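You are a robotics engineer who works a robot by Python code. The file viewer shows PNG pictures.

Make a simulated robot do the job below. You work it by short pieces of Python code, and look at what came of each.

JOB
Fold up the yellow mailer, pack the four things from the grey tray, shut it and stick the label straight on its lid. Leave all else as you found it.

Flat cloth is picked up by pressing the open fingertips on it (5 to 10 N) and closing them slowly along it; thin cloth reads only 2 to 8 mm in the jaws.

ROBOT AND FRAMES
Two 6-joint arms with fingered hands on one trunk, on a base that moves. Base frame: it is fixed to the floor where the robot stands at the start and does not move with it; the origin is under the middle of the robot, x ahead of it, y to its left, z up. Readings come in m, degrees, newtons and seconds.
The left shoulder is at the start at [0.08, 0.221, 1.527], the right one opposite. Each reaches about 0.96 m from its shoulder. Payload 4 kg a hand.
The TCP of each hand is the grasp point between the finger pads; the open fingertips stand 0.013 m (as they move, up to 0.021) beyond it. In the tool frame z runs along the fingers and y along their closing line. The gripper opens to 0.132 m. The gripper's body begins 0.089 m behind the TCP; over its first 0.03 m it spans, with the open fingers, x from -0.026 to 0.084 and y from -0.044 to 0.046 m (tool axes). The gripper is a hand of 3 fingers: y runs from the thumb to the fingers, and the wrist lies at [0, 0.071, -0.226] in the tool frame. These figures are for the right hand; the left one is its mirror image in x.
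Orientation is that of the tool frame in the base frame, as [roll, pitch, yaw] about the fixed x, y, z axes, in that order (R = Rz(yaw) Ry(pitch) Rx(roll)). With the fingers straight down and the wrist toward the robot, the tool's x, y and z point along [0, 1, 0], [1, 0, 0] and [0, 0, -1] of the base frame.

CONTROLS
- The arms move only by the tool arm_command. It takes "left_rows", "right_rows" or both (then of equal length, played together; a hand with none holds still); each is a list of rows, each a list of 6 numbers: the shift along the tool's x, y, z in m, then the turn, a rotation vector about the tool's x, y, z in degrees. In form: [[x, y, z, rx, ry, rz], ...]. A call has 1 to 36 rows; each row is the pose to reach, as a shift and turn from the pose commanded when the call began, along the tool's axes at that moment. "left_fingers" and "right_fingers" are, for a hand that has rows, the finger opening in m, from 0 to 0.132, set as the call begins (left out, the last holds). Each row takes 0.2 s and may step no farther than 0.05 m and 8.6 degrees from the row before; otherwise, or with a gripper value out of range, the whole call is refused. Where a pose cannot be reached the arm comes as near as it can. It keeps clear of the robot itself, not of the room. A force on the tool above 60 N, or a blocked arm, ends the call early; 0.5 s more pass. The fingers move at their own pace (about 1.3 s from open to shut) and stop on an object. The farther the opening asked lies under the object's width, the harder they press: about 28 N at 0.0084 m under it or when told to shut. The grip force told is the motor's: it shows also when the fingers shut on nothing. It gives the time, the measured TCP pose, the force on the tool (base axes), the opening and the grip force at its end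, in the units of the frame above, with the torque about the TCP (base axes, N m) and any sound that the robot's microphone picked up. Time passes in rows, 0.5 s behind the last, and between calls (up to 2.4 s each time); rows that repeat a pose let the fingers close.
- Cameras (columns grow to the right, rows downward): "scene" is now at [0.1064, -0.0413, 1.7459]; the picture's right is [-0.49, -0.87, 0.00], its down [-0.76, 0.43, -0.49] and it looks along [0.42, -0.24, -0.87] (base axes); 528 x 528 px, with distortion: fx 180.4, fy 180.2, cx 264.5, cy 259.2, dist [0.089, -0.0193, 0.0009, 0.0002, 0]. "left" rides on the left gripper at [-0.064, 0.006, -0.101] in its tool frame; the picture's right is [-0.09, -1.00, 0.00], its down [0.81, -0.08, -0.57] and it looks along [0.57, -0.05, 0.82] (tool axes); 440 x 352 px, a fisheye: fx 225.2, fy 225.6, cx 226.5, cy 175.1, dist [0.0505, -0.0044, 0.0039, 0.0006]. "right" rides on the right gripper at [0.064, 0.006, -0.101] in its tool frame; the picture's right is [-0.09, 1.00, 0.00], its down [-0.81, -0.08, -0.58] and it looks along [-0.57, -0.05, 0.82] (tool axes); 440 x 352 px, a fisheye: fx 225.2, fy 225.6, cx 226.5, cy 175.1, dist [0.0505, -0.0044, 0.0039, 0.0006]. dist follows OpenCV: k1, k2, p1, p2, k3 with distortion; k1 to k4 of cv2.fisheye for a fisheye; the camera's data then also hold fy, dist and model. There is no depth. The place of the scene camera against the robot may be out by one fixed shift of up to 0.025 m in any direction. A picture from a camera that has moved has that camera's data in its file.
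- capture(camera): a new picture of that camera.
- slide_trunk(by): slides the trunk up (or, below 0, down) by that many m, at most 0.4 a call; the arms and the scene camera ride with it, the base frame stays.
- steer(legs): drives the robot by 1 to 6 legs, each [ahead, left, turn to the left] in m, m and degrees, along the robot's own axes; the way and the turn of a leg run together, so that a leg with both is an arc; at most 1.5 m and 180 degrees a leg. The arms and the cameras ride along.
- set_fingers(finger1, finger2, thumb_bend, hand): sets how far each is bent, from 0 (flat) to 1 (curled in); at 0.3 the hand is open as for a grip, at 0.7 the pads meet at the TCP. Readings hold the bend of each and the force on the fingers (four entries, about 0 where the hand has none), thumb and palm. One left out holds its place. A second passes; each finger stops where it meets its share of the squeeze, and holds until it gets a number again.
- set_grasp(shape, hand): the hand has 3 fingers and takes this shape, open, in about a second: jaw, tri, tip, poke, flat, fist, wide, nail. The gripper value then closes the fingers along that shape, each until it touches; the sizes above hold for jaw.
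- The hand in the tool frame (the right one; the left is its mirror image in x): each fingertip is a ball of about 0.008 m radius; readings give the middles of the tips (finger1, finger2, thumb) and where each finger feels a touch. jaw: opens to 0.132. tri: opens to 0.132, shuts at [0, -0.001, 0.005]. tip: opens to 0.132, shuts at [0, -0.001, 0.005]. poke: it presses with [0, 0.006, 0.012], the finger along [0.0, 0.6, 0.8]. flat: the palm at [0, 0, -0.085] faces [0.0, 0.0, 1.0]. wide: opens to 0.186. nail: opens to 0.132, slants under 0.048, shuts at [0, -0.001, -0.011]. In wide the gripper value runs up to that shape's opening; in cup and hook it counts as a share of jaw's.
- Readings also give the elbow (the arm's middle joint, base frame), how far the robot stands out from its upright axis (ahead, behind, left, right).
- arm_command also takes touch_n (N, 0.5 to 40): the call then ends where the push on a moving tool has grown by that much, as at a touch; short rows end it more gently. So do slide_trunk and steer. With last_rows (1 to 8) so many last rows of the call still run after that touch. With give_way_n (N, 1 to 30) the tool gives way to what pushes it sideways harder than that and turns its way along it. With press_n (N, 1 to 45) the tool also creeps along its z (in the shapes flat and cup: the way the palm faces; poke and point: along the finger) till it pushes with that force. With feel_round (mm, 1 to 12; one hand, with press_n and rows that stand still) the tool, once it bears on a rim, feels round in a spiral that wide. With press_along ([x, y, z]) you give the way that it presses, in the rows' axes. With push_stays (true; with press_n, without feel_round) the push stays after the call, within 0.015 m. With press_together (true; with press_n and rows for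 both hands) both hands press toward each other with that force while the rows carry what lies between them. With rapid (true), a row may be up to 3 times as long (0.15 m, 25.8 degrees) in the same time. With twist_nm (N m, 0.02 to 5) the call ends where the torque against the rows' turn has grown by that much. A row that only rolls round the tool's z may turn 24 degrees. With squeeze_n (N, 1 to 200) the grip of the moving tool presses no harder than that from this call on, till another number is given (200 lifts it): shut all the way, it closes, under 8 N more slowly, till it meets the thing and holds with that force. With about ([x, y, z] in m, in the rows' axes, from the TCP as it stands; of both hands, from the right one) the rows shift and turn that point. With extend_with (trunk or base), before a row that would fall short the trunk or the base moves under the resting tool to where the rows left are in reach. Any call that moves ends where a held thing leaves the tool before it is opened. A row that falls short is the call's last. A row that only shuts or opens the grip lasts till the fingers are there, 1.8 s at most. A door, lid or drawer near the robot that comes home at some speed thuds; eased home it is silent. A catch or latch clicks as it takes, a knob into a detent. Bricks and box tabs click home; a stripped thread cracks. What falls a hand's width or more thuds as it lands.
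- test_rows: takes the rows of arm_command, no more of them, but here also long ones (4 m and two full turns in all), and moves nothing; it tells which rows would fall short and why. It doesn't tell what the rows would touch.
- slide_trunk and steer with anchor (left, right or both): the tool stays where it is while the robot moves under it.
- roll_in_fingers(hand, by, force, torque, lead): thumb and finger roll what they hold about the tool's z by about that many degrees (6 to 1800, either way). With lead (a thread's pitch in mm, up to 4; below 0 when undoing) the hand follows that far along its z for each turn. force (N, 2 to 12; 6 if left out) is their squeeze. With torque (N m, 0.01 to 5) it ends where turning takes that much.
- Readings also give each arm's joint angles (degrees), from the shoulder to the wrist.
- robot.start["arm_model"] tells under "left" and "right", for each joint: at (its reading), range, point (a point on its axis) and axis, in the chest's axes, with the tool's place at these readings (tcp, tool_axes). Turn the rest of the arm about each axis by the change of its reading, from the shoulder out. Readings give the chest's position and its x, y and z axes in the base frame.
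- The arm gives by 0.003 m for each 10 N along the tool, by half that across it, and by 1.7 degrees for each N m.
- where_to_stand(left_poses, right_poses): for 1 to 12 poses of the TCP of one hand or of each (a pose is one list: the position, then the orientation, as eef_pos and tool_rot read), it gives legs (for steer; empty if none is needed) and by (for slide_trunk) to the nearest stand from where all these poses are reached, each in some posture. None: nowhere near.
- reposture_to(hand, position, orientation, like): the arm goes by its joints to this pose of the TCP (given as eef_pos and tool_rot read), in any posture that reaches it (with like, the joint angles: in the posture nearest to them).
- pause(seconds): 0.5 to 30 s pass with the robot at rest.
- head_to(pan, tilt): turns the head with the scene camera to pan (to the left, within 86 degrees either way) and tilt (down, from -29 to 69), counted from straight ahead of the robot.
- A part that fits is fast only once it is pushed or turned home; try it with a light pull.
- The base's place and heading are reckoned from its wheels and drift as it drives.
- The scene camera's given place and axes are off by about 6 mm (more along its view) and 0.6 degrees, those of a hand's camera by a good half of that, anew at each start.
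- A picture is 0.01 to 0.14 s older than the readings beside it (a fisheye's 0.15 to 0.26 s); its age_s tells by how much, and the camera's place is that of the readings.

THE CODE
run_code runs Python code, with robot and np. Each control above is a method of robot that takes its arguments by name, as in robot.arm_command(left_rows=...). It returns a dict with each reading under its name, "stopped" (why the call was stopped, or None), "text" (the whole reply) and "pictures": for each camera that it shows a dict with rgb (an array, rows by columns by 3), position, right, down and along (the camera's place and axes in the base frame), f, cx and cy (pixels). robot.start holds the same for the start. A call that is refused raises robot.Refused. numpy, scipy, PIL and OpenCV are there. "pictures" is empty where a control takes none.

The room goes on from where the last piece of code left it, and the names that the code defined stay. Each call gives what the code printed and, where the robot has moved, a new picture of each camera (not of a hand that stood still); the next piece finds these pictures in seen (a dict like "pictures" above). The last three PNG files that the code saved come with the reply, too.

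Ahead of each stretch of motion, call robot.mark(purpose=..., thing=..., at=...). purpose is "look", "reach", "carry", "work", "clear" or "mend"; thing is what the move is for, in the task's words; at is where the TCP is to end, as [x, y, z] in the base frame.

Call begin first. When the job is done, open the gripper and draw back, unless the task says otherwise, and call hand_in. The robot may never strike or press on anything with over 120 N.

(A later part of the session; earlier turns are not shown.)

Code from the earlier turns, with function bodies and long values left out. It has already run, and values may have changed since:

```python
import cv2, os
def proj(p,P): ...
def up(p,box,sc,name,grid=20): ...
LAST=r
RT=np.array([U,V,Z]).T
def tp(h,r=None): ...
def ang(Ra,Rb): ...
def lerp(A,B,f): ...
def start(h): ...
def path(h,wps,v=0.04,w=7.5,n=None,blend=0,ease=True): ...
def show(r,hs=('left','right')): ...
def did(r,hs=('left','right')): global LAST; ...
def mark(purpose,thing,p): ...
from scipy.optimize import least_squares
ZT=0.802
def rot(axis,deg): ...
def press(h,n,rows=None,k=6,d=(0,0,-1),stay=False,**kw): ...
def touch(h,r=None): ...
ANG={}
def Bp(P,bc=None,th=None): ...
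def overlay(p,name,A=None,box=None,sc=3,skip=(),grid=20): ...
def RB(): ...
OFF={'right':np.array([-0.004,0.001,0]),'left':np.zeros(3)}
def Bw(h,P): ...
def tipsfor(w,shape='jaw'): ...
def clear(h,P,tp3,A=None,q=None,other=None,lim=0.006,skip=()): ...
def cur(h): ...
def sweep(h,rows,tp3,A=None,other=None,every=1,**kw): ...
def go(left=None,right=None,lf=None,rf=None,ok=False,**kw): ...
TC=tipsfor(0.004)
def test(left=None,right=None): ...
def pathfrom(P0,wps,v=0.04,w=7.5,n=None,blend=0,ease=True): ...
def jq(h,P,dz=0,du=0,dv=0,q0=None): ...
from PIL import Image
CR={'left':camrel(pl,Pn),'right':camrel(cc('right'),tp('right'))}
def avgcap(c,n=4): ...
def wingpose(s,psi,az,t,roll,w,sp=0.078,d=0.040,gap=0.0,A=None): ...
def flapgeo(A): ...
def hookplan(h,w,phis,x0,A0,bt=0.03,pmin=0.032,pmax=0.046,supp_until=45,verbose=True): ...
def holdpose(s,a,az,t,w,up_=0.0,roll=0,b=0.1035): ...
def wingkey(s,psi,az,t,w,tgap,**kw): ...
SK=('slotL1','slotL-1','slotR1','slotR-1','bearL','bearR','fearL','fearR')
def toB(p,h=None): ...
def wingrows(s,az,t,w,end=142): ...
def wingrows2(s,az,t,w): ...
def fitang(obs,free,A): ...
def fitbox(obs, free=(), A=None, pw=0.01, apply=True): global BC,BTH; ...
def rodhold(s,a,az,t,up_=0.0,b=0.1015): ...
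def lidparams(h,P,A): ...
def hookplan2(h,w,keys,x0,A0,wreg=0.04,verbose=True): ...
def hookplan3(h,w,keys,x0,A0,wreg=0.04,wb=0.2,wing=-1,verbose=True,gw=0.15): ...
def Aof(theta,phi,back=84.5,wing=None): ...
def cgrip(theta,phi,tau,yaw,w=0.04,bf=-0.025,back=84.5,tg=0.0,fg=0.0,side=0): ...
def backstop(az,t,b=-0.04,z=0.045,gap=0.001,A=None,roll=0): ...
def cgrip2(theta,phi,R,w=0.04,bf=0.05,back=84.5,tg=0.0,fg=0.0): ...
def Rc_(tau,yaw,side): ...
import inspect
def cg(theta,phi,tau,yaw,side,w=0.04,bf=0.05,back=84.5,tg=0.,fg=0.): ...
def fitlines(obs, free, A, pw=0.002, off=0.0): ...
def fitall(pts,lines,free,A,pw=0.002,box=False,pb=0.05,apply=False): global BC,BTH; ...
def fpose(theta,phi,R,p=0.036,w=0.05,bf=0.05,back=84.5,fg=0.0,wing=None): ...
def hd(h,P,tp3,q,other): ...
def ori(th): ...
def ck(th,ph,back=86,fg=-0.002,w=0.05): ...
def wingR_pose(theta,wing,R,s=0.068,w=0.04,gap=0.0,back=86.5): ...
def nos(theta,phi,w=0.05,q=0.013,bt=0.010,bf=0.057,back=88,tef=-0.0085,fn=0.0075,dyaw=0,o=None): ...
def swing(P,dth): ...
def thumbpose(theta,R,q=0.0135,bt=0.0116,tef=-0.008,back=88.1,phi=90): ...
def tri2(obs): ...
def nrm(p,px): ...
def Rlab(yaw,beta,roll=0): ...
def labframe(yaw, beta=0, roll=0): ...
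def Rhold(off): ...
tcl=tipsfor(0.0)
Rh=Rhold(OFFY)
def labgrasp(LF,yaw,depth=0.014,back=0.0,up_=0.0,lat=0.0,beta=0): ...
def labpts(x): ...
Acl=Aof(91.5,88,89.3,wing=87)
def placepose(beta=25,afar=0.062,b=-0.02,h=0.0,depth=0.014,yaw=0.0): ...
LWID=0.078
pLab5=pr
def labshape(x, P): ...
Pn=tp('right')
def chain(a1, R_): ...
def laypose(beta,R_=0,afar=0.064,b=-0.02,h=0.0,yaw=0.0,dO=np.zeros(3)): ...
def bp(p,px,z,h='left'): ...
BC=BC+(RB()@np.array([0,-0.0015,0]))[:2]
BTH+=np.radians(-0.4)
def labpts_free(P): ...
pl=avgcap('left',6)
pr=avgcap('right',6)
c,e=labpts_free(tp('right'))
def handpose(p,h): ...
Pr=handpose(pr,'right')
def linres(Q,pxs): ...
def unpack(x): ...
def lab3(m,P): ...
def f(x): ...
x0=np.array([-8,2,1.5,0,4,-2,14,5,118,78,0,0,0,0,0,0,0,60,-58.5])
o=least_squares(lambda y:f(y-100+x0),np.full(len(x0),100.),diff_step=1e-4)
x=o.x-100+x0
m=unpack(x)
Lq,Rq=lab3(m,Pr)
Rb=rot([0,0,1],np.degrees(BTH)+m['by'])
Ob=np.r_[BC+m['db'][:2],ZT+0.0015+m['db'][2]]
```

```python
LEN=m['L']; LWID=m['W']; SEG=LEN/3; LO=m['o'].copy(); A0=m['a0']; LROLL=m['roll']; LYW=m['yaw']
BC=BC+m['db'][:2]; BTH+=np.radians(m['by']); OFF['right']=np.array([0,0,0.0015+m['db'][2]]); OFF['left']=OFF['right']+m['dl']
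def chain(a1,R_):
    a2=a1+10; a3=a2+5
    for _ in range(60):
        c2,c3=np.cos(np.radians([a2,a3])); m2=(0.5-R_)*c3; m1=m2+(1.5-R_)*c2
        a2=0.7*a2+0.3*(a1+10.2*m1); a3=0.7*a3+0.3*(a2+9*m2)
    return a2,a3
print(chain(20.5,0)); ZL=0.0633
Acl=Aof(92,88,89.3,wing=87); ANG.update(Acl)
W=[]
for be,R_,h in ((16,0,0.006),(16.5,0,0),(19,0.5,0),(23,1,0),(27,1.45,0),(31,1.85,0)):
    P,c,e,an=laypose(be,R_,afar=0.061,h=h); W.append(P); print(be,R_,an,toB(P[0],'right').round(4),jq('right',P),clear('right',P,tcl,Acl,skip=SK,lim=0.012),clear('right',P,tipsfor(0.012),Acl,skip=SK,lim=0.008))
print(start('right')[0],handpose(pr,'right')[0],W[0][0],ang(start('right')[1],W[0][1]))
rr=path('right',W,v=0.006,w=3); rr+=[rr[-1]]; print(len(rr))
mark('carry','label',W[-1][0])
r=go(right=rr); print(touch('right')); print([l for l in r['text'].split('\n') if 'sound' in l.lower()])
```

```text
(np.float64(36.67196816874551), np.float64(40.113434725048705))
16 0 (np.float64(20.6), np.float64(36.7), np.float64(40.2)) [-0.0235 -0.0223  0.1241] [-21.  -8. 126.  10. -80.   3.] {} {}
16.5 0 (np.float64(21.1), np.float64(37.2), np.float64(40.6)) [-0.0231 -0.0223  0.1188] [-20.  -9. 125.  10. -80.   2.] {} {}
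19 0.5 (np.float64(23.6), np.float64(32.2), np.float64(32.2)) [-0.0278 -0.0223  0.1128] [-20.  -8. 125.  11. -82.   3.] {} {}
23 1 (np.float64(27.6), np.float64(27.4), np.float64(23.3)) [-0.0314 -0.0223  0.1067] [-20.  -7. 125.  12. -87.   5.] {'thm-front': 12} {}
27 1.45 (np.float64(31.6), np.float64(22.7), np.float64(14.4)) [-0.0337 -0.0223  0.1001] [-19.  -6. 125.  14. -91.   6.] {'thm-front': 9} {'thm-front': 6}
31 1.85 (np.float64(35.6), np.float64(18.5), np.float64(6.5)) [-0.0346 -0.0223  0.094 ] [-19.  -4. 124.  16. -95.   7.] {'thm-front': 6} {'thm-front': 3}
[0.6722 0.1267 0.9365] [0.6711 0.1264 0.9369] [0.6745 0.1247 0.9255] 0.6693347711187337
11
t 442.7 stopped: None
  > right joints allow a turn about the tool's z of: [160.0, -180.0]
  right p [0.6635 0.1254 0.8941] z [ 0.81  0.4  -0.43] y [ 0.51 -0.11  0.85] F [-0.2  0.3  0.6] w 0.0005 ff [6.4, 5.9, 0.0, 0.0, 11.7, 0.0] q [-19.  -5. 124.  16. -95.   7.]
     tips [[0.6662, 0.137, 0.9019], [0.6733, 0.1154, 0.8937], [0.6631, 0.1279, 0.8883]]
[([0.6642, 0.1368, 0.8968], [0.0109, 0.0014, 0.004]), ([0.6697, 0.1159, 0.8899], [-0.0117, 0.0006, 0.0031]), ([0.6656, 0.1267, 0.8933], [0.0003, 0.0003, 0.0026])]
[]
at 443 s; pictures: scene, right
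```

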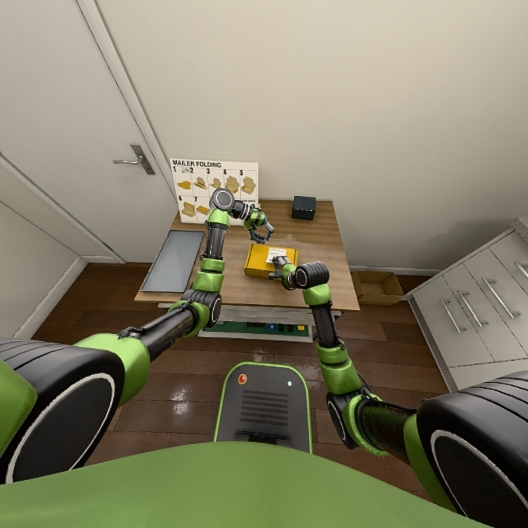

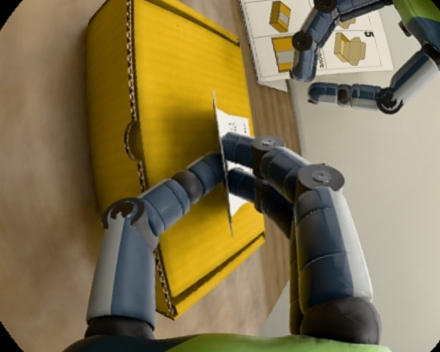

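```python
pl=avgcap('left',6); pr=avgcap('right',6)
up(pl,(170,70,340,280),5,'l.png',grid=10); up(pr,(60,20,300,290),3.8,'r.png',grid=10)
print(handpose(pr,'right')[0],W[-1][0])
```

```text
[0.6618 0.1253 0.8939] [0.6635 0.1261 0.8955]
at 443 s; pictures: l.png, r.png
```

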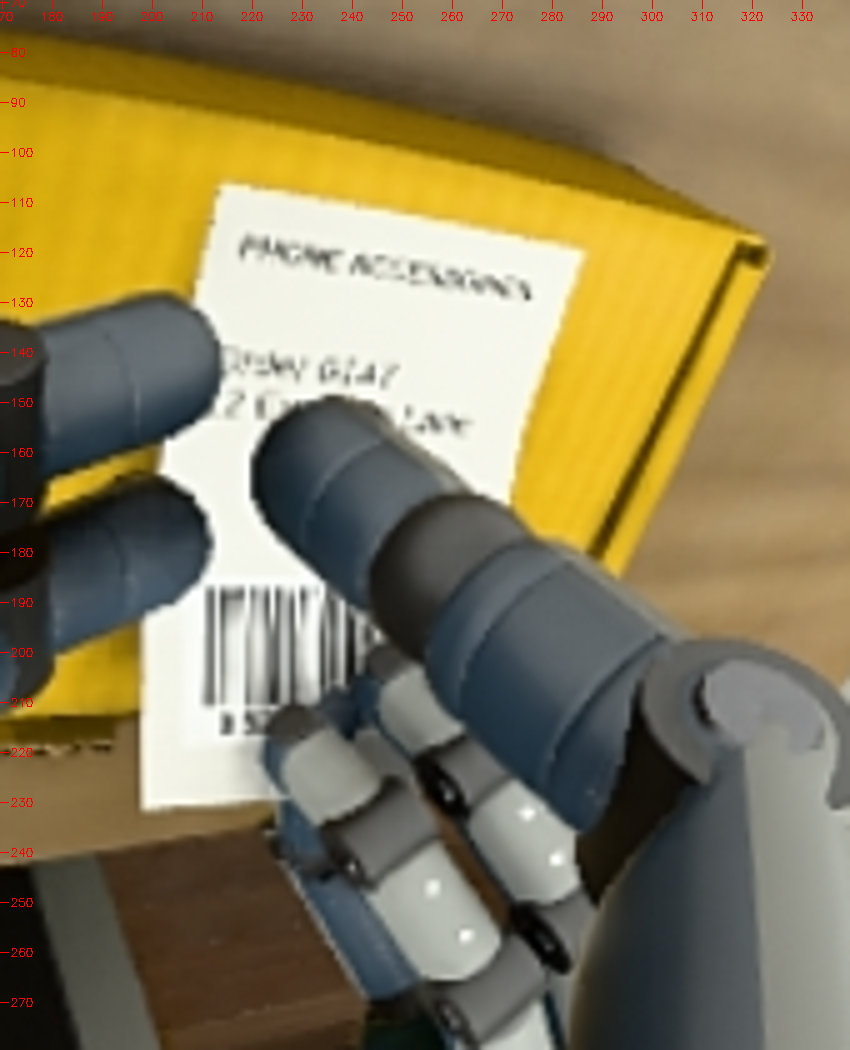

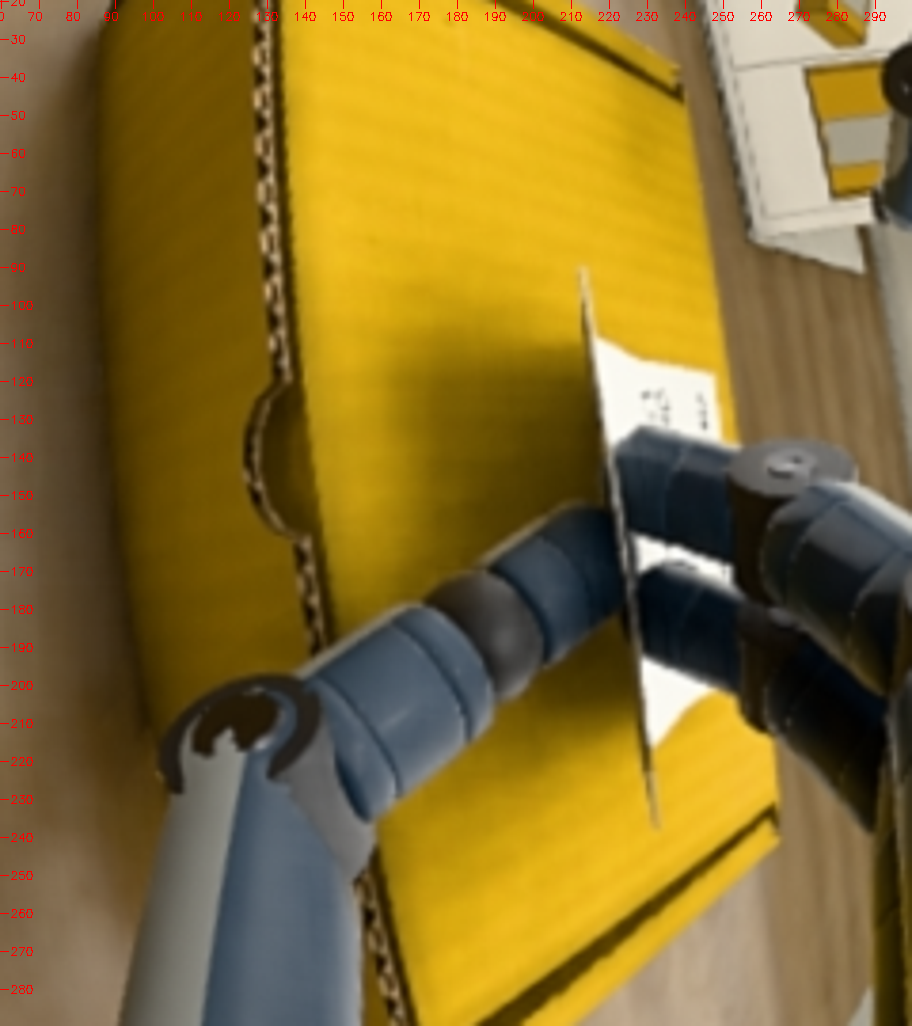

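```python
far=bp(pl,[(213.3,106),(250,112.3),(286.5,120)],0.0633); print('far edge',far.round(4).tolist(),np.degrees(np.arctan(np.polyfit(far[:,1],far[:,0],1)[0])))
hb=bp(pl,[(112,79.5),(160,85),(200,91),(240,98),(280,107.5),(315,115.5)],0.0633); print('hinge',hb.round(4).tolist(),np.degrees(np.arctan(np.polyfit(hb[:,1],hb[:,0],1)[0])))
print('right edge',bp(pl,[(286.5,120),(281,134),(276,147)],0.063).round(4).tolist(),'left',bp(pl,[(213.3,106),(208.5,127)],0.063).round(4).tolist())
print('R cam',bp(pr,[(247.5,118),(228,114.5)],0.063,'right').round(4).tolist())
Rl=start('left')[1]
def presspose(a,b,h=0.0,R=None,t3=TC):
    R=Rl if R is None else R; T=t3@R.T; zl=0.0633-(0.069-a)*0.037
    c=Bw('left',[a,b,zl+0.0088+h]); p=c-T[:2].mean(0); p[2]=c[2]-T[:,2].min(); return (p,R)
Pp=presspose(0.042,-0.020); print(Pp[0],jq('left',Pp),[toB(t,'left').round(4).tolist() for t in Pp[0]+TC@Pp[1].T],hd('left',Pp,TC,jq('left',Pp),cur('right')))
for a in (0.02,0.0,-0.04): P=presspose(a,-0.02); print(a,jq('left',P),hd('left',P,TC,jq('left',P),cur('right')))
```

```text
far edge [[0.0587, 0.0178], [0.0588, -0.0167], [0.0585, -0.0585]] 0.1194282363603041
hinge [[0.0688, 0.0971], [0.0688, 0.0625], [0.0689, 0.0316], [0.0693, -0.0032], [0.069, -0.0457], [0.0701, -0.0928]] -0.3524524172718936
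right edge [[0.0584, -0.0588], [0.0432, -0.0589], [0.0285, -0.0592]] left [[0.0586, 0.0177], [0.0401, 0.0171]]
R cam [[0.0594, 0.0166], [0.0252, 0.0172]]
[0.7428 0.1122 0.8832] [-11.  26.  87.  56. -88. 117.] [[0.0302, -0.0222, 0.0711], [0.0538, -0.0178, 0.0712], [0.0456, -0.0391, 0.0794]] (np.float64(0.043), 'f1m', 'f2t')
0.02 [-11.  22.  92.  56. -88. 119.] (np.float64(0.024), 'f1m', 'f2t')
0.0 [-12.  19.  96.  56. -89. 120.] (np.float64(0.011), 'f1m', 'f2t')
-0.04 [-12.  14. 104.  56. -90. 122.] (np.float64(-0.014), 'thm', 'f2m')
at 443 s; pictures: none, as the robot has not moved
```

```python
Pa=presspose(0.040,-0.020,0.018); Pb=presspose(0.040,-0.020,0.002)
ll=path('left',[Pa,Pb],v=0.016,blend=5); 
mark('reach','label',Pb[0])
r=go(left=ll,ok=True)
mark('work','label',Pb[0]-[0,0,0.004])
r=press('left',8,k=5,stay=True); print(touch('left')); show(r,['right']); print([l for l in r['text'].split('\n') if 'sound' in l.lower() or 'mean force' in l.lower()])
```

```text
t 444.6 stopped: None
  > left joints allow a turn about the tool's z of: [40.0, -50.0]
  left p [0.7413 0.1119 0.8852] z [ 0.03 -0.35 -0.94] y [-0.06  0.94 -0.35] F [-0.5 -0.4 -0.2] w 0.0039 ff [0.0, 0.1, 0.1, 0.0, 0.0, 0.1] q [-11.  25.  88.  56. -88. 118.]
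     tips [[0.7532, 0.1202, 0.877], [0.7281, 0.1192, 0.8769], [0.7419, 0.0999, 0.8851]]
t 446.3 stopped: None
  > left joints allow a turn about the tool's z of: [50.0, -50.0]
  left p [0.741  0.1139 0.8805] z [ 0.03 -0.35 -0.94] y [-0.06  0.93 -0.35] F [-1.9  0.9  9. ] w 0.0035 ff [7.0, 2.6, 0.0, 0.0, 0.0, 0.0] q [-11.  25.  87.  56. -87. 117.]
     tips [[0.7526, 0.1207, 0.8739], [0.7291, 0.1191, 0.8736], [0.7417, 0.102, 0.8804]]
[([0.7569, 0.1164, 0.867], [-0.016, 0.0061, 0.0123]), ([0.7344, 0.1156, 0.865], [0.0066, 0.0074, 0.0137]), None]
t 446.3 stopped: None
  > left joints allow a turn about the tool's z of: [50.0, -50.0]
  right p [0.6636 0.1256 0.894 ] z [ 0.81  0.4  -0.43] y [ 0.51 -0.11  0.85] F [ 1.4 -0.1 -0.6] w 0.0004 ff [6.3, 5.5, 0.0, 0.1, 11.4, 0.0] q [-19.  -4. 123.  16. -95.   7.]
     tips [[0.6664, 0.1371, 0.9018], [0.6734, 0.1155, 0.8936], [0.6633, 0.1281, 0.8882]]
['left_mean force: [-0.65, 1.74, 5.58]', 'right_mean force: [0.81, -0.79, -0.7]']
at 446 s; pictures: scene, left
```

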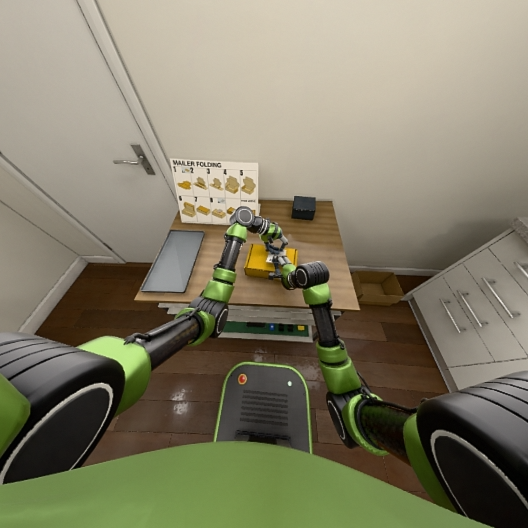

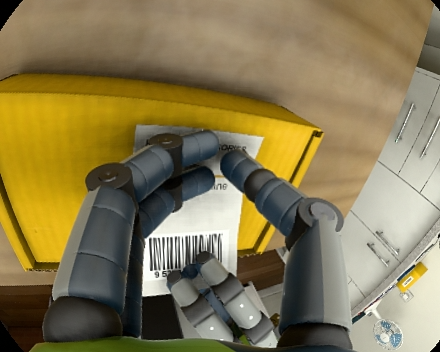

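```python
pl=avgcap('left',5); pr=avgcap('right',5)
up(pl,None,2.4,'l.png'); up(pr,(60,20,330,290),3.6,'r.png',grid=10)
```

```text
at 446 s; pictures: l.png, r.png
```

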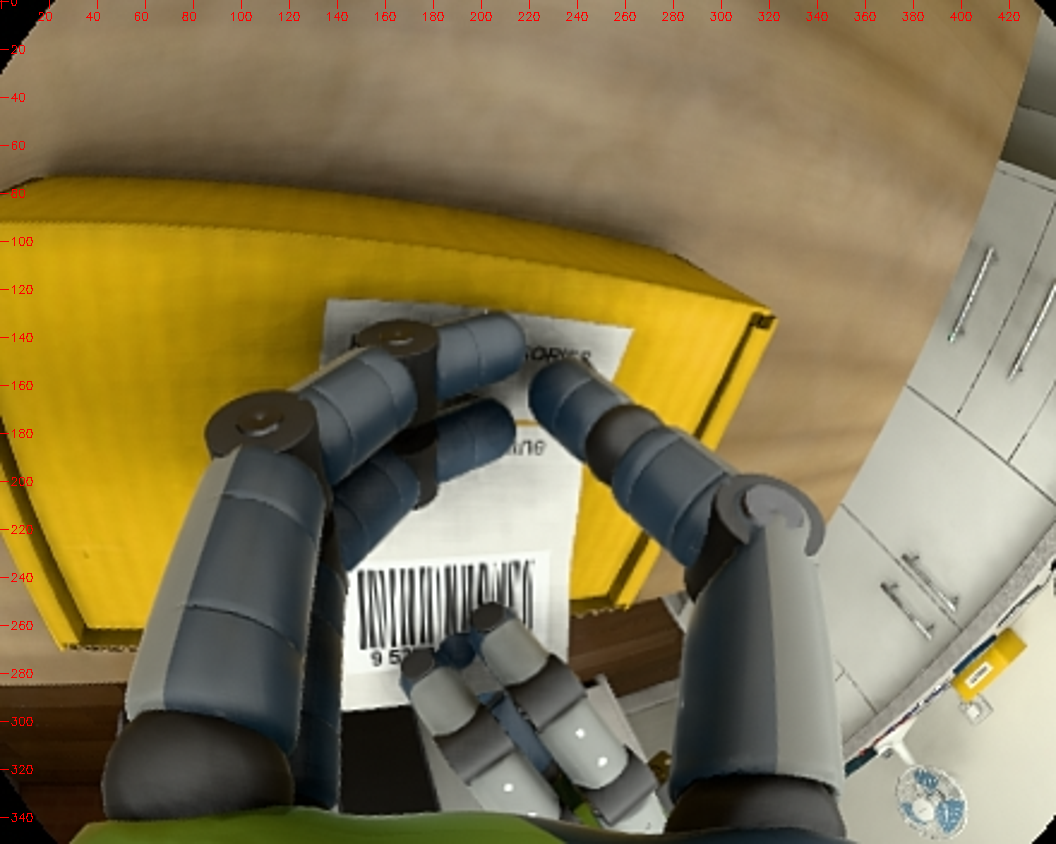

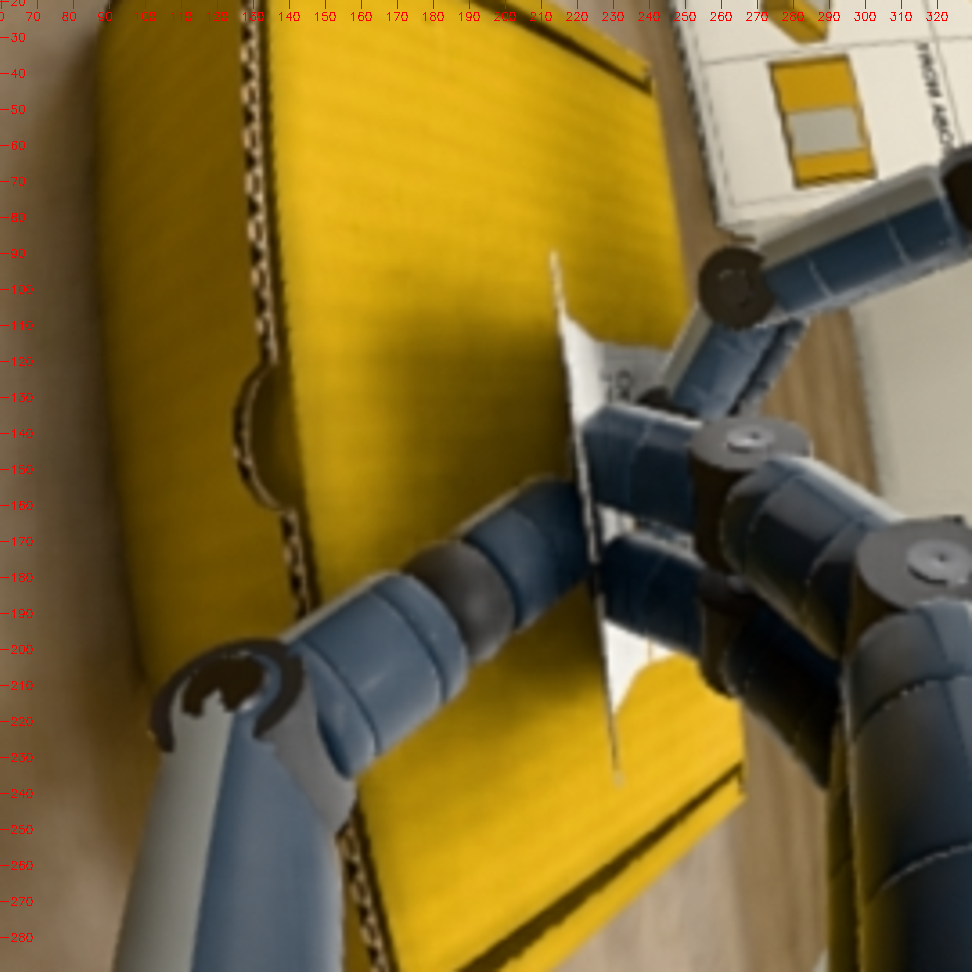

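```python
print('far edge',bp(pl,[(135.8,124),(200,128),(263.3,136.5)],0.0633).round(4).tolist(),'hinge',bp(pl,[(60,93),(130,97.5),(200,106.5),(260,116.5),(310,127)],0.0633).round(4).tolist())
P0=start('right'); d=RB()@np.array([-np.cos(np.radians(25)),0,np.sin(np.radians(25))])
Prest=(np.array([0.585,0.02,0.965]),P0[1])
W=[(P0[0]+0.03*d,P0[1]),(P0[0]+0.06*d+[0,-0.025,0.005],P0[1]),Prest]
rr=[(P0[0]+[0,0,0.001],P0[1]),(P0[0]+[0,0,0.002]+0.001*d,P0[1])]+path('right',W,v=0.018,blend=6)
sweep('right',rr,tipsfor(0.012),Acl,other=cur('left'),skip=SK,lim=0.006); test(right=rr)
```

```text
far edge [[0.0558, 0.0154], [0.0569, -0.0181], [0.0567, -0.0591]] hinge [[0.0686, 0.0528], [0.0688, 0.0197], [0.0686, -0.0153], [0.0688, -0.0519], [0.0689, -0.0936]]
right rows 13 err 0.0000 margin 2 jump 3 q end [   1.  -13.  145.   25. -113.   -3.]
    0 {'thm-front': 3}
    1 {'thm-front': 4}
every row is in reach
right fingertips at the last pose, as now bent (base frame): [[0.564, -0.168, 0.972], [0.564, -0.191, 0.965], [0.558, -0.177, 0.959]]
at 446 s; pictures: scene
```

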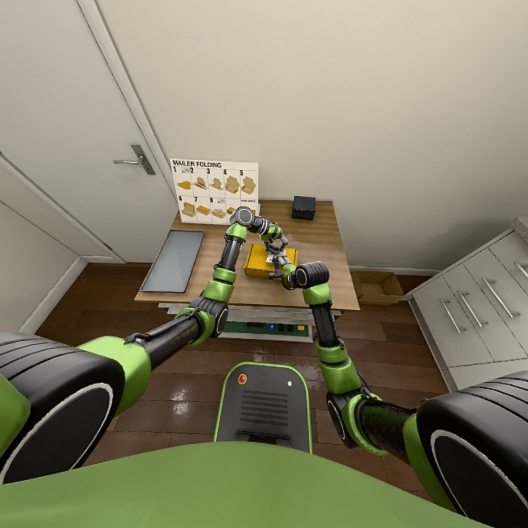

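```python
Rrest=labframe(-8,14)@Rh
Prest=(np.array([0.60,-0.01,0.945]),Rrest)
W=[(P0[0]+0.03*d+[0,0,0.002],P0[1]),(P0[0]+0.055*d+[0,-0.03,0.006],lerp(P0,Prest,0.2)[1]),Prest]
r0=[(P0[0]+[0,0,0.0015],P0[1]),(P0[0]+[0,0,0.003]+0.001*d,P0[1])]
rr=r0+pathfrom(r0[-1],W,v=0.018,blend=6)
sweep('right',rr,tipsfor(0.012),Acl,other=cur('left'),skip=SK,lim=0.006)
mark('clear','label',Prest[0])
r=go(right=rr,rf=0.012,squeeze_n=200); show(r,['left'])
```

```text
right rows 13 err 0.0000 margin 7 jump 5 q end [  7. -22. 140.  23. -86. -22.]
    0 {'thm-front': 3}
    1 {'thm-front': 5}
t 450.6 stopped: None
  > right joints allow a turn about the tool's z of: [110.0, -130.0]
  right p [ 0.6005 -0.0082  0.9459] z [ 0.9   0.38 -0.21] y [ 0.24 -0.03  0.97] F [-0.6  0.1 -0.7] w 0.011 ff [0.0, 0.1, 0.0, 0.0, 1.0, 0.0] q [  6. -22. 140.  22. -86. -22.]
     tips [[0.6038, 0.0047, 0.9574], [0.6113, -0.0188, 0.9555], [0.6008, -0.0067, 0.934]]
t 450.6 stopped: None
  > right joints allow a turn about the tool's z of: [110.0, -130.0]
  left p [0.7409 0.1124 0.8826] z [ 0.03 -0.35 -0.94] y [-0.06  0.94 -0.35] F [-1.9  1.8  7.7] w 0.0037 ff [7.4, 0.4, 0.0, 0.1, 0.0, 0.0] q [-11.  25.  87.  56. -87. 117.]
     tips [[0.7523, 0.1211, 0.8736], [0.7286, 0.1196, 0.8751], [0.7415, 0.1004, 0.8825]]
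at 451 s; pictures: scene, right
```

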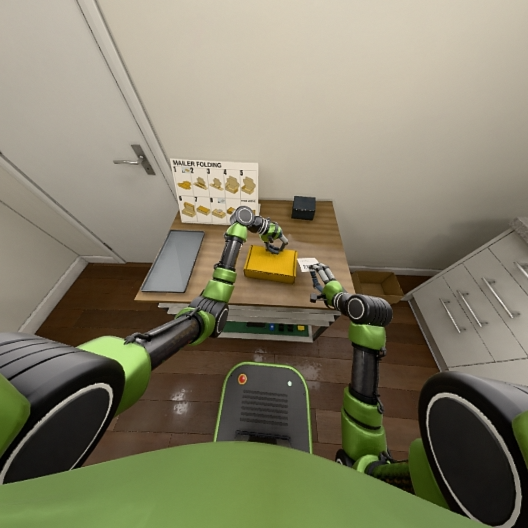

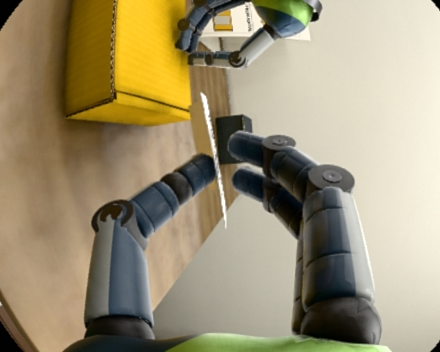

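```python
pl=avgcap('left',5); pr=avgcap('right',5)
up(pl,(60,70,340,310),3.8,'l.png'); up(pr,None,2.4,'r.png')
ps=avgcap('scene',6); up(ps,(230,215,320,295),11,'s.png')
```

```text
at 451 s; pictures: l.png, r.png, s.png
```

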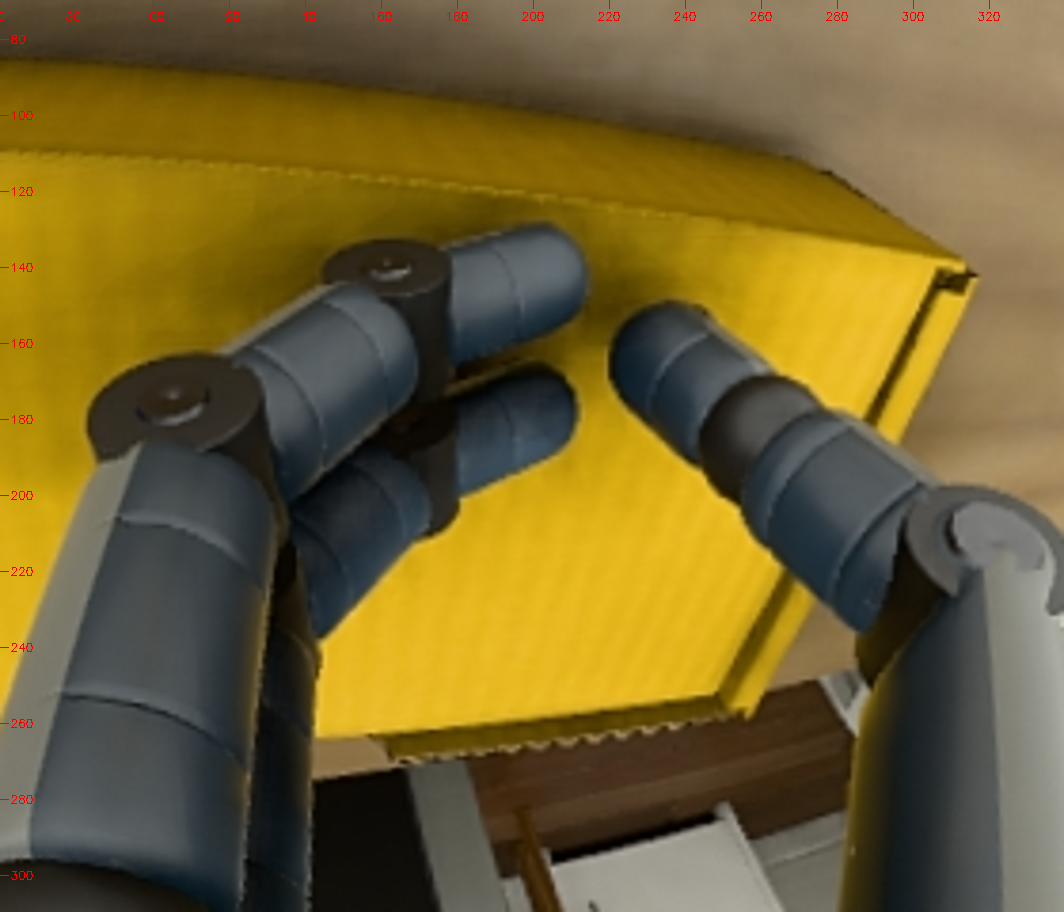

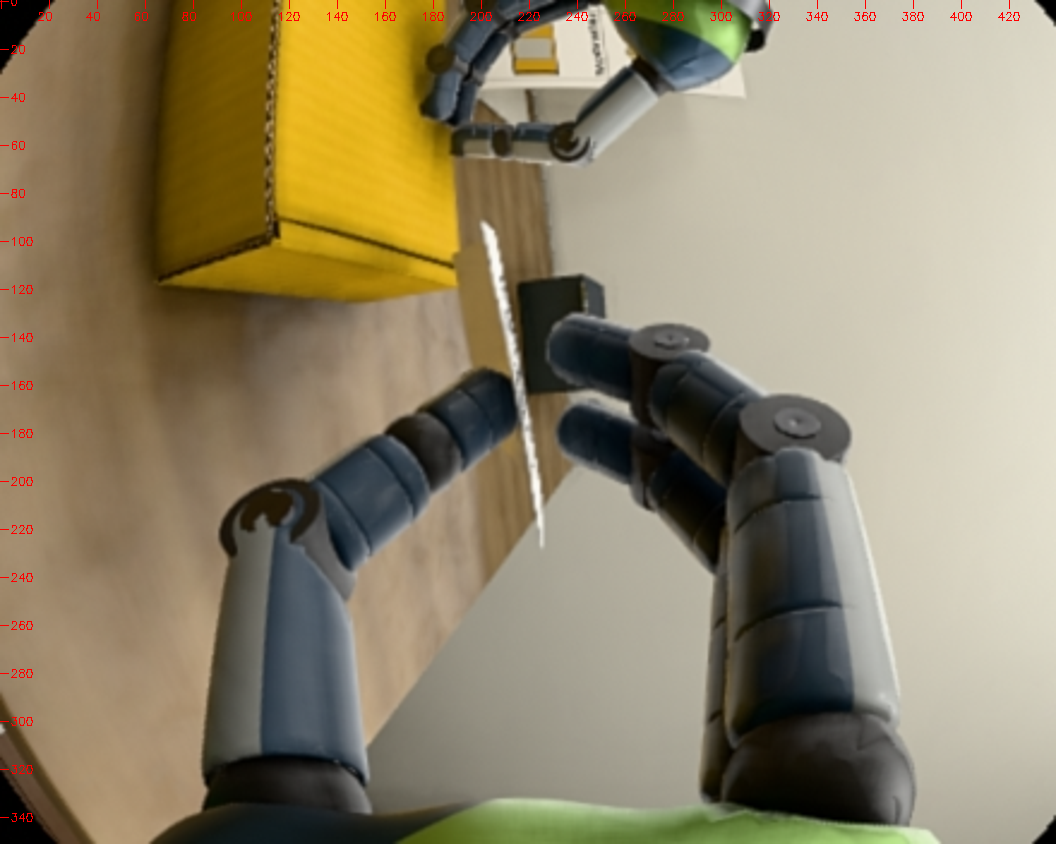

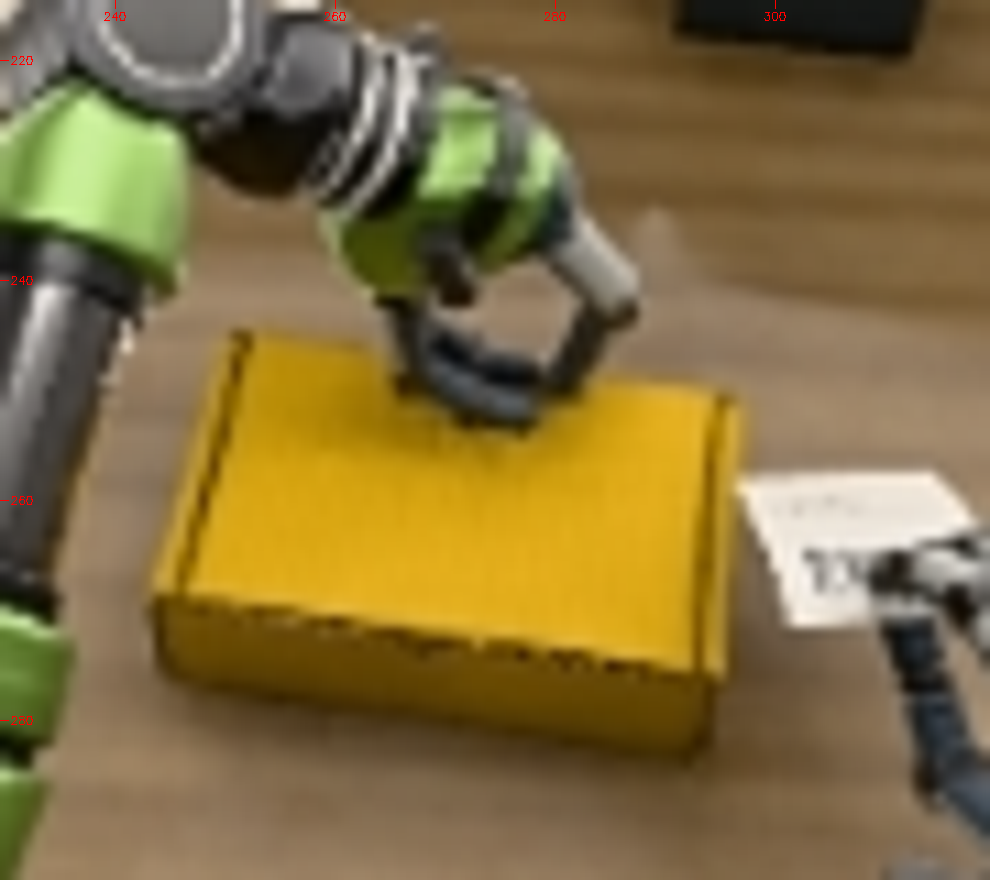

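```python
print(touch('right')); print([l for l in LAST['text'].split('\n') if 'right_f' in l.lower() or 'sound' in l.lower() or 'right_grip' in l.lower()])
pr=avgcap('right',8); im=up(pr,(160,70,270,250),6,'r.png',grid=10)
g=im.astype(float); g=np.clip((g-110)*2.2+128,0,255).astype(np.uint8); Image.fromarray(np.hstack([im,g])).save('r.png')
pl=avgcap('left',5); up(pl,None,2.4,'l.png')
ps=avgcap('scene',10); up(ps,(290,248,335,283),24,'s.png',grid=5)
print(r['text'])
```

```text
[None, None, ([0.602, -0.0073, 0.9416], [-0.0002, -0.0038, 0.0026])]
['right_ft_torque: [0.01, -0.02, -0.02]', 'right_gripper_width: 0.011', 'right_finger_force: 0.0', 'right_finger forces: [0.0, 0.1, 0.0, 0.0, 1.0, 0.0]', 'right_fingertips: [[0.0122, 0.0115, 0.0054], [-0.0125, 0.0122, 0.0037], [-0.0001, -0.0115, 0.0033]]']
clock: 450.6
left_eef_pos: [0.7354, -0.1439, 0.8826]
left_tool_rot: [-159.6, 0.6, 164.0]
left_wrist_force: [-1.2, 2.3, 7.7]
left_still pressing with: 8
left_ft_torque: [0.0, -0.12, 0.0]
left_gripper_width: 0.0037
left_finger_force: 0.0
left_shape: wide
left_bend: [0.69, 0.69, 0.69]
left_finger forces: [7.4, 0.4, 0.0, 0.1, 0.0, 0.0]
left_fingertips: [[-0.0119, 0.0106, 0.0058], [0.0119, 0.01, 0.0042], [0.0001, -0.0112, 0.0043]]
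left_touch: [[-0.0156, 0.0078, 0.014], -, -]
left_joint angles: [-11.1, 25.2, 0.0, 87.1, 56.3, -87.2, 116.9]
left_elbow: [0.4953, 0.1774, 0.975]
right_eef_pos: [0.5626, -0.2102, 0.9459]
right_tool_rot: [102.3, -6.8, 91.4]
right_wrist_force: [-0.5, 0.3, -0.7]
right_ft_torque: [0.01, -0.02, -0.02]
right_gripper_width: 0.011
right_finger_force: 0.0
right_shape: jaw
right_bend: [0.68, 0.68, 0.67]
right_finger forces: [0.0, 0.1, 0.0, 0.0, 1.0, 0.0]
right_fingertips: [[0.0122, 0.0115, 0.0054], [-0.0125, 0.0122, 0.0037], [-0.0001, -0.0115, 0.0033]]
right_touch: [-, -, [-0.0002, -0.0038, 0.0026]]
right_joint angles: [6.3, -22.3, 0.0, 140.1, 22.4, -86.2, -22.0]
right_elbow: [0.0723, -0.0812, 0.9364]
right joints allow a turn about the tool's z of: [110.0, -130.0]
trunk travel left (down, up): [-0.551, 0.289]
robot x, y, heading: [0.1757, 0.1036, -21.3]
stands out: [0.696, 0.29, 0.305, 0.3]
chest position: [0.1771, 0.1039, 1.2967]
chest axes: [[0.9302, -0.367, -0.0009], [0.367, 0.9302, 0.0], [0.0008, -0.0004, 1.0]]
head pan, tilt: [4.9, 55.0]
at 451 s; pictures: r.png, l.png, s.png
```

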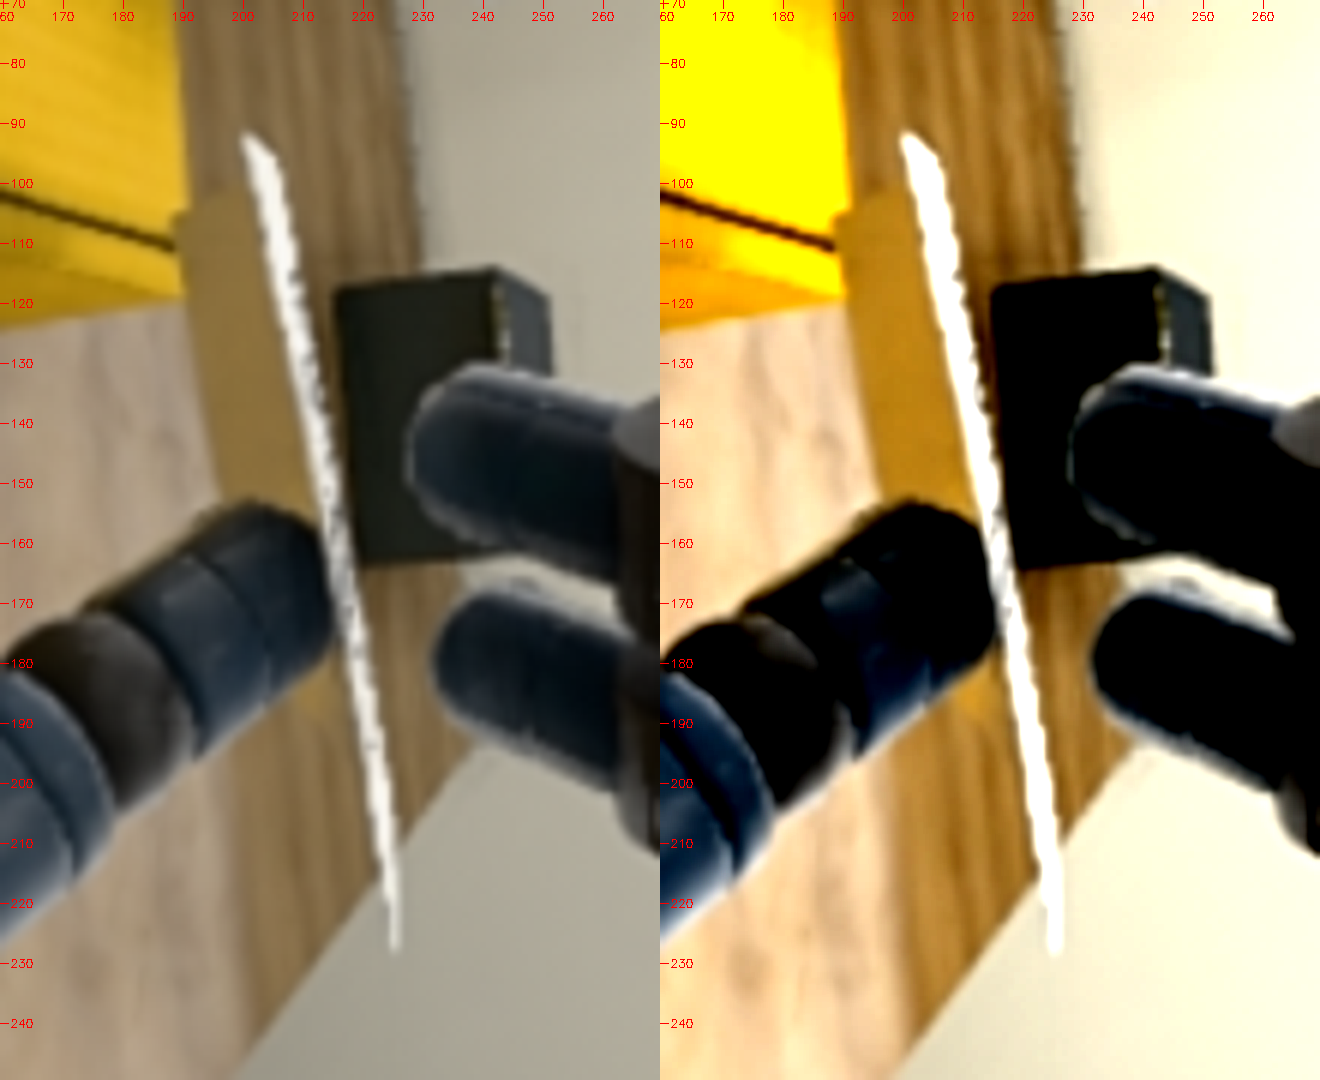

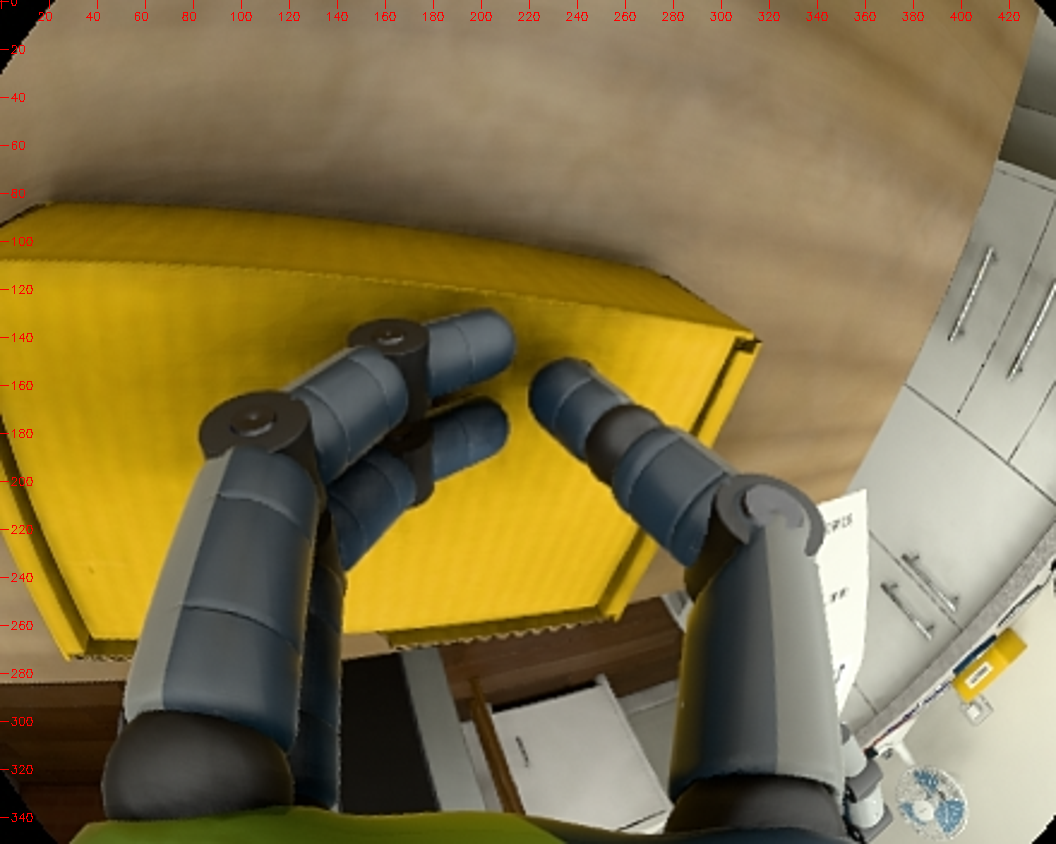

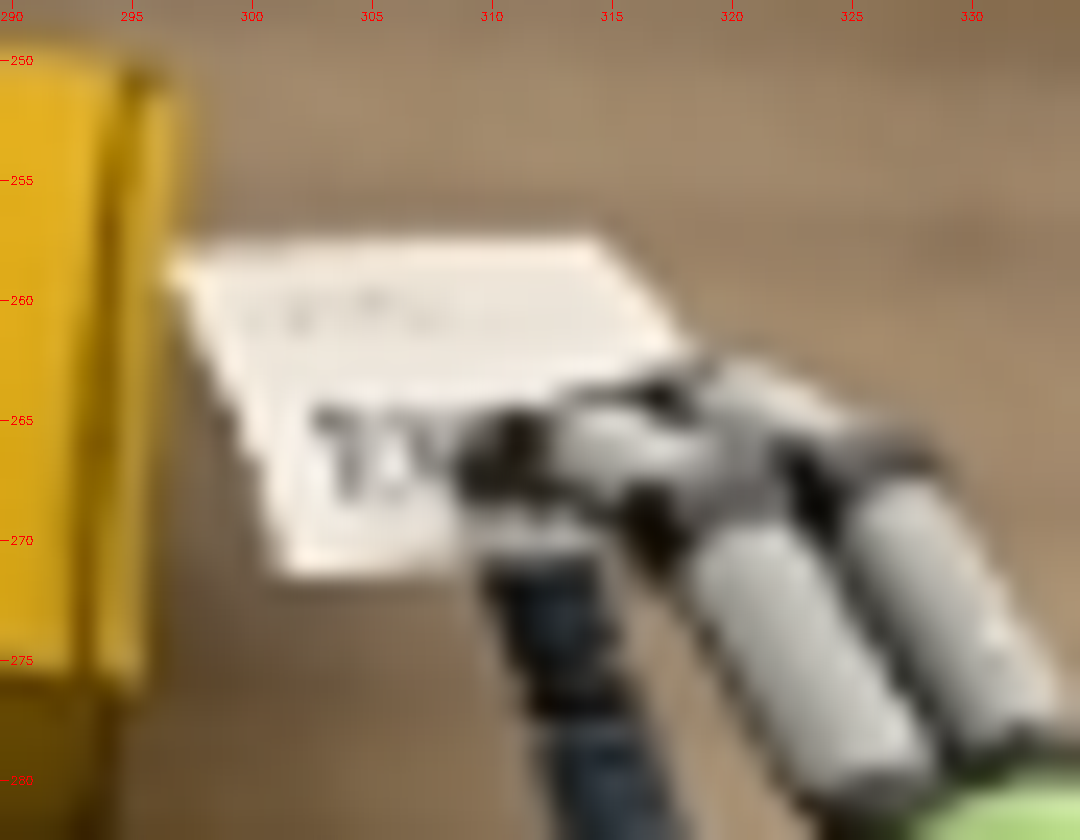

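```python
Pr=handpose(pr,'right'); m0=dict(m)
def mk(x): return dict(m0,o=x[:3]*1e-3,yaw=x[3],a0=x[4],roll=x[5],d1=x[6],d2=x[7])
def f(x):
    mm=mk(x); Lq,Rq=lab3(mm,Pr)
    R_=lambda q:proj(pr,np.reshape(q,(-1,3))@RT.T); L_=lambda q:proj(pl,(np.reshape(q,(-1,3))+m0['dl'])@RT.T); ln=lambda a,b:np.linspace(a,b,150); o=[]
    for q,px in ((Lq[0],(200,91.5)),(Lq[1],(205.5,96.5)),(Lq[3],(188,105.5)),(Rq[0],(225,228))): o+=list(R_(q)[0]-px)
    o+=linres(R_(ln(Lq[3],Rq[3])),[(192,128),(196,149)])+linres(R_(ln(Lq[1],Rq[1])),[(212,130),(221,180)])+linres(R_(ln(Lq[0],Rq[0])),[(207,130),(217.5,180)])
    o+=list(0.5*(L_(Rq[3])[0]-(360.5,203.5)))+[0.5*v for v in linres(L_(ln(Rq[2],Rq[3])),[(361,240)])+linres(L_(ln(Lq[3],Rq[3])),[(341,208)])]
    return np.r_[o,0.3*(x[7]-3),0.1*(x[6]-16)]
x0=np.array([-8,2,-3,15,4,-2,16,3.]); o=least_squares(lambda y:f(y-100+x0),np.full(len(x0),100.),diff_step=1e-4); x=o.x-100+x0; print(x.round(2),o.fun.round(1)); m2=mk(x)
Lq,Rq=lab3(m2,Pr); Lf=Pr[1]@Rh.T@labframe(m2['yaw'],m2['a0'],m2['roll']); O=(Lq[0]+Rq[0])/2
T=np.array([[0.0122,0.0115,0.0054],[-0.0125,0.0122,0.0037],[-0.0001,-0.0115,0.0033]])
print('tips in label frame now',((Pr[0]+T@Pr[1].T-O)@Lf).round(4).tolist())
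Lq0,Rq0=lab3(m0,Pr); Lf0_=Pr[1]@Rh.T@labframe(m0['yaw'],m0['a0'],m0['roll']); T0=np.array([[0.0122,0.0072,0.0054],[-0.0121,0.0058,0.0041],[0,-0.0065,0.0021]])
print('before',((Pr[0]+T0@Pr[1].T-(Lq0[0]+Rq0[0])/2)@Lf0_).round(4).tolist())
print('hinge',bp(pl,[(10,107.5),(70,109.5),(130,113),(200,121),(260,130),(305,137.5)],0.0633).round(4).tolist())
print('front',bp(pl,[(40,265),(150,263),(200,259),(247,252)],0.0585).round(4).tolist())
print('sides',bp(pl,[(317,142),(290,200),(258,258),(26,273),(2,205)],0.0633).round(4).tolist())
```

```text
[-4.41  2.65 -3.18 11.55  2.74 -4.11 17.2   1.76] [ 0.4  0.1  0.3 -0.2 -0.4 -0.2  0.4 -0.4 -0.2 -0.1 -0.3 -0.3  0.2 -1.1  0.8 -0.1 -0.9 -0.9 -0.4  0.1]
tips in label frame now [[0.0043, 0.0087, 0.0156], [0.0105, -0.0153, 0.0148], [0.0073, -0.002, -0.0081]]
before [[0.0084, 0.0106, 0.0063], [0.0195, -0.011, 0.0047], [0.0127, -0.001, -0.0077]]
hinge [[0.0603, 0.0794], [0.0602, 0.0477], [0.0604, 0.018], [0.0601, -0.0186], [0.0597, -0.0572], [0.0598, -0.096]]
front [[-0.0686, 0.0921], [-0.0689, -0.0019], [-0.07, -0.0478], [-0.069, -0.0978]]
sides [[0.0581, -0.11], [0.0029, -0.1116], [-0.0764, -0.1118], [-0.0739, 0.1056], [-0.0005, 0.099]]
at 451 s; pictures: none, as the robot has not moved
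```

```python
BC=BC+(RB()@np.array([-0.009,-0.003,0]))[:2]; BTH+=np.radians(-0.2)
LO=m0['o']+np.array([0.0054,0.0005,0]); LO=np.array([m2['o'][0],m2['o'][1],0.0015]); LYW=m2['yaw']; A0=4.0; LROLL=-3.0
seqs=((20,0,0.012),(20,0,0),(24,0.8,0),(28,1.4,0),(31,1.85,0))
W=[laypose(be,R_,afar=0.062,h=h)[0] for be,R_,h in seqs]
for P in W: print(toB(P[0],'right').round(4),jq('right',P),jq('right',P,0,0,0.06),jq('right',P,0.05,0,0.06),clear('right',P,tcl,Acl,skip=SK,lim=0.012))
rr=path('right',[(W[0][0]+[0,-0.02,0.02],W[0][1])]+W,v=0.03); test(right=rr)
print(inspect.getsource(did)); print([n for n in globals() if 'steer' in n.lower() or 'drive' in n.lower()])
```

```text
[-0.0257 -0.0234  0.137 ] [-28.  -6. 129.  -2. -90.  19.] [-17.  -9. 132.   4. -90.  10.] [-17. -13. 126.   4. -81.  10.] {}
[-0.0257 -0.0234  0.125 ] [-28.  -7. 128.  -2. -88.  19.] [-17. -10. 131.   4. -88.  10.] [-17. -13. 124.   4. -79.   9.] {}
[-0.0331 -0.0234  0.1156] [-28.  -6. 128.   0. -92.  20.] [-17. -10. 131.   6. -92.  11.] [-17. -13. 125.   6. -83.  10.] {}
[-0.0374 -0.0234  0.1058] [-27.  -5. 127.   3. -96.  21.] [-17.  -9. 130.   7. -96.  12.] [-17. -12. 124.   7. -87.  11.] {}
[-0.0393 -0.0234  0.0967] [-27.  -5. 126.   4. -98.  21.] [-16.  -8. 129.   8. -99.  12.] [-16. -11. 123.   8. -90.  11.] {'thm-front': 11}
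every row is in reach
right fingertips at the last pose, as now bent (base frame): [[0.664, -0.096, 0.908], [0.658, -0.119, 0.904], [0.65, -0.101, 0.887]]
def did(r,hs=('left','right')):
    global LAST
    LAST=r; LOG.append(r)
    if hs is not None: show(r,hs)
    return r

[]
at 451 s; pictures: scene
```

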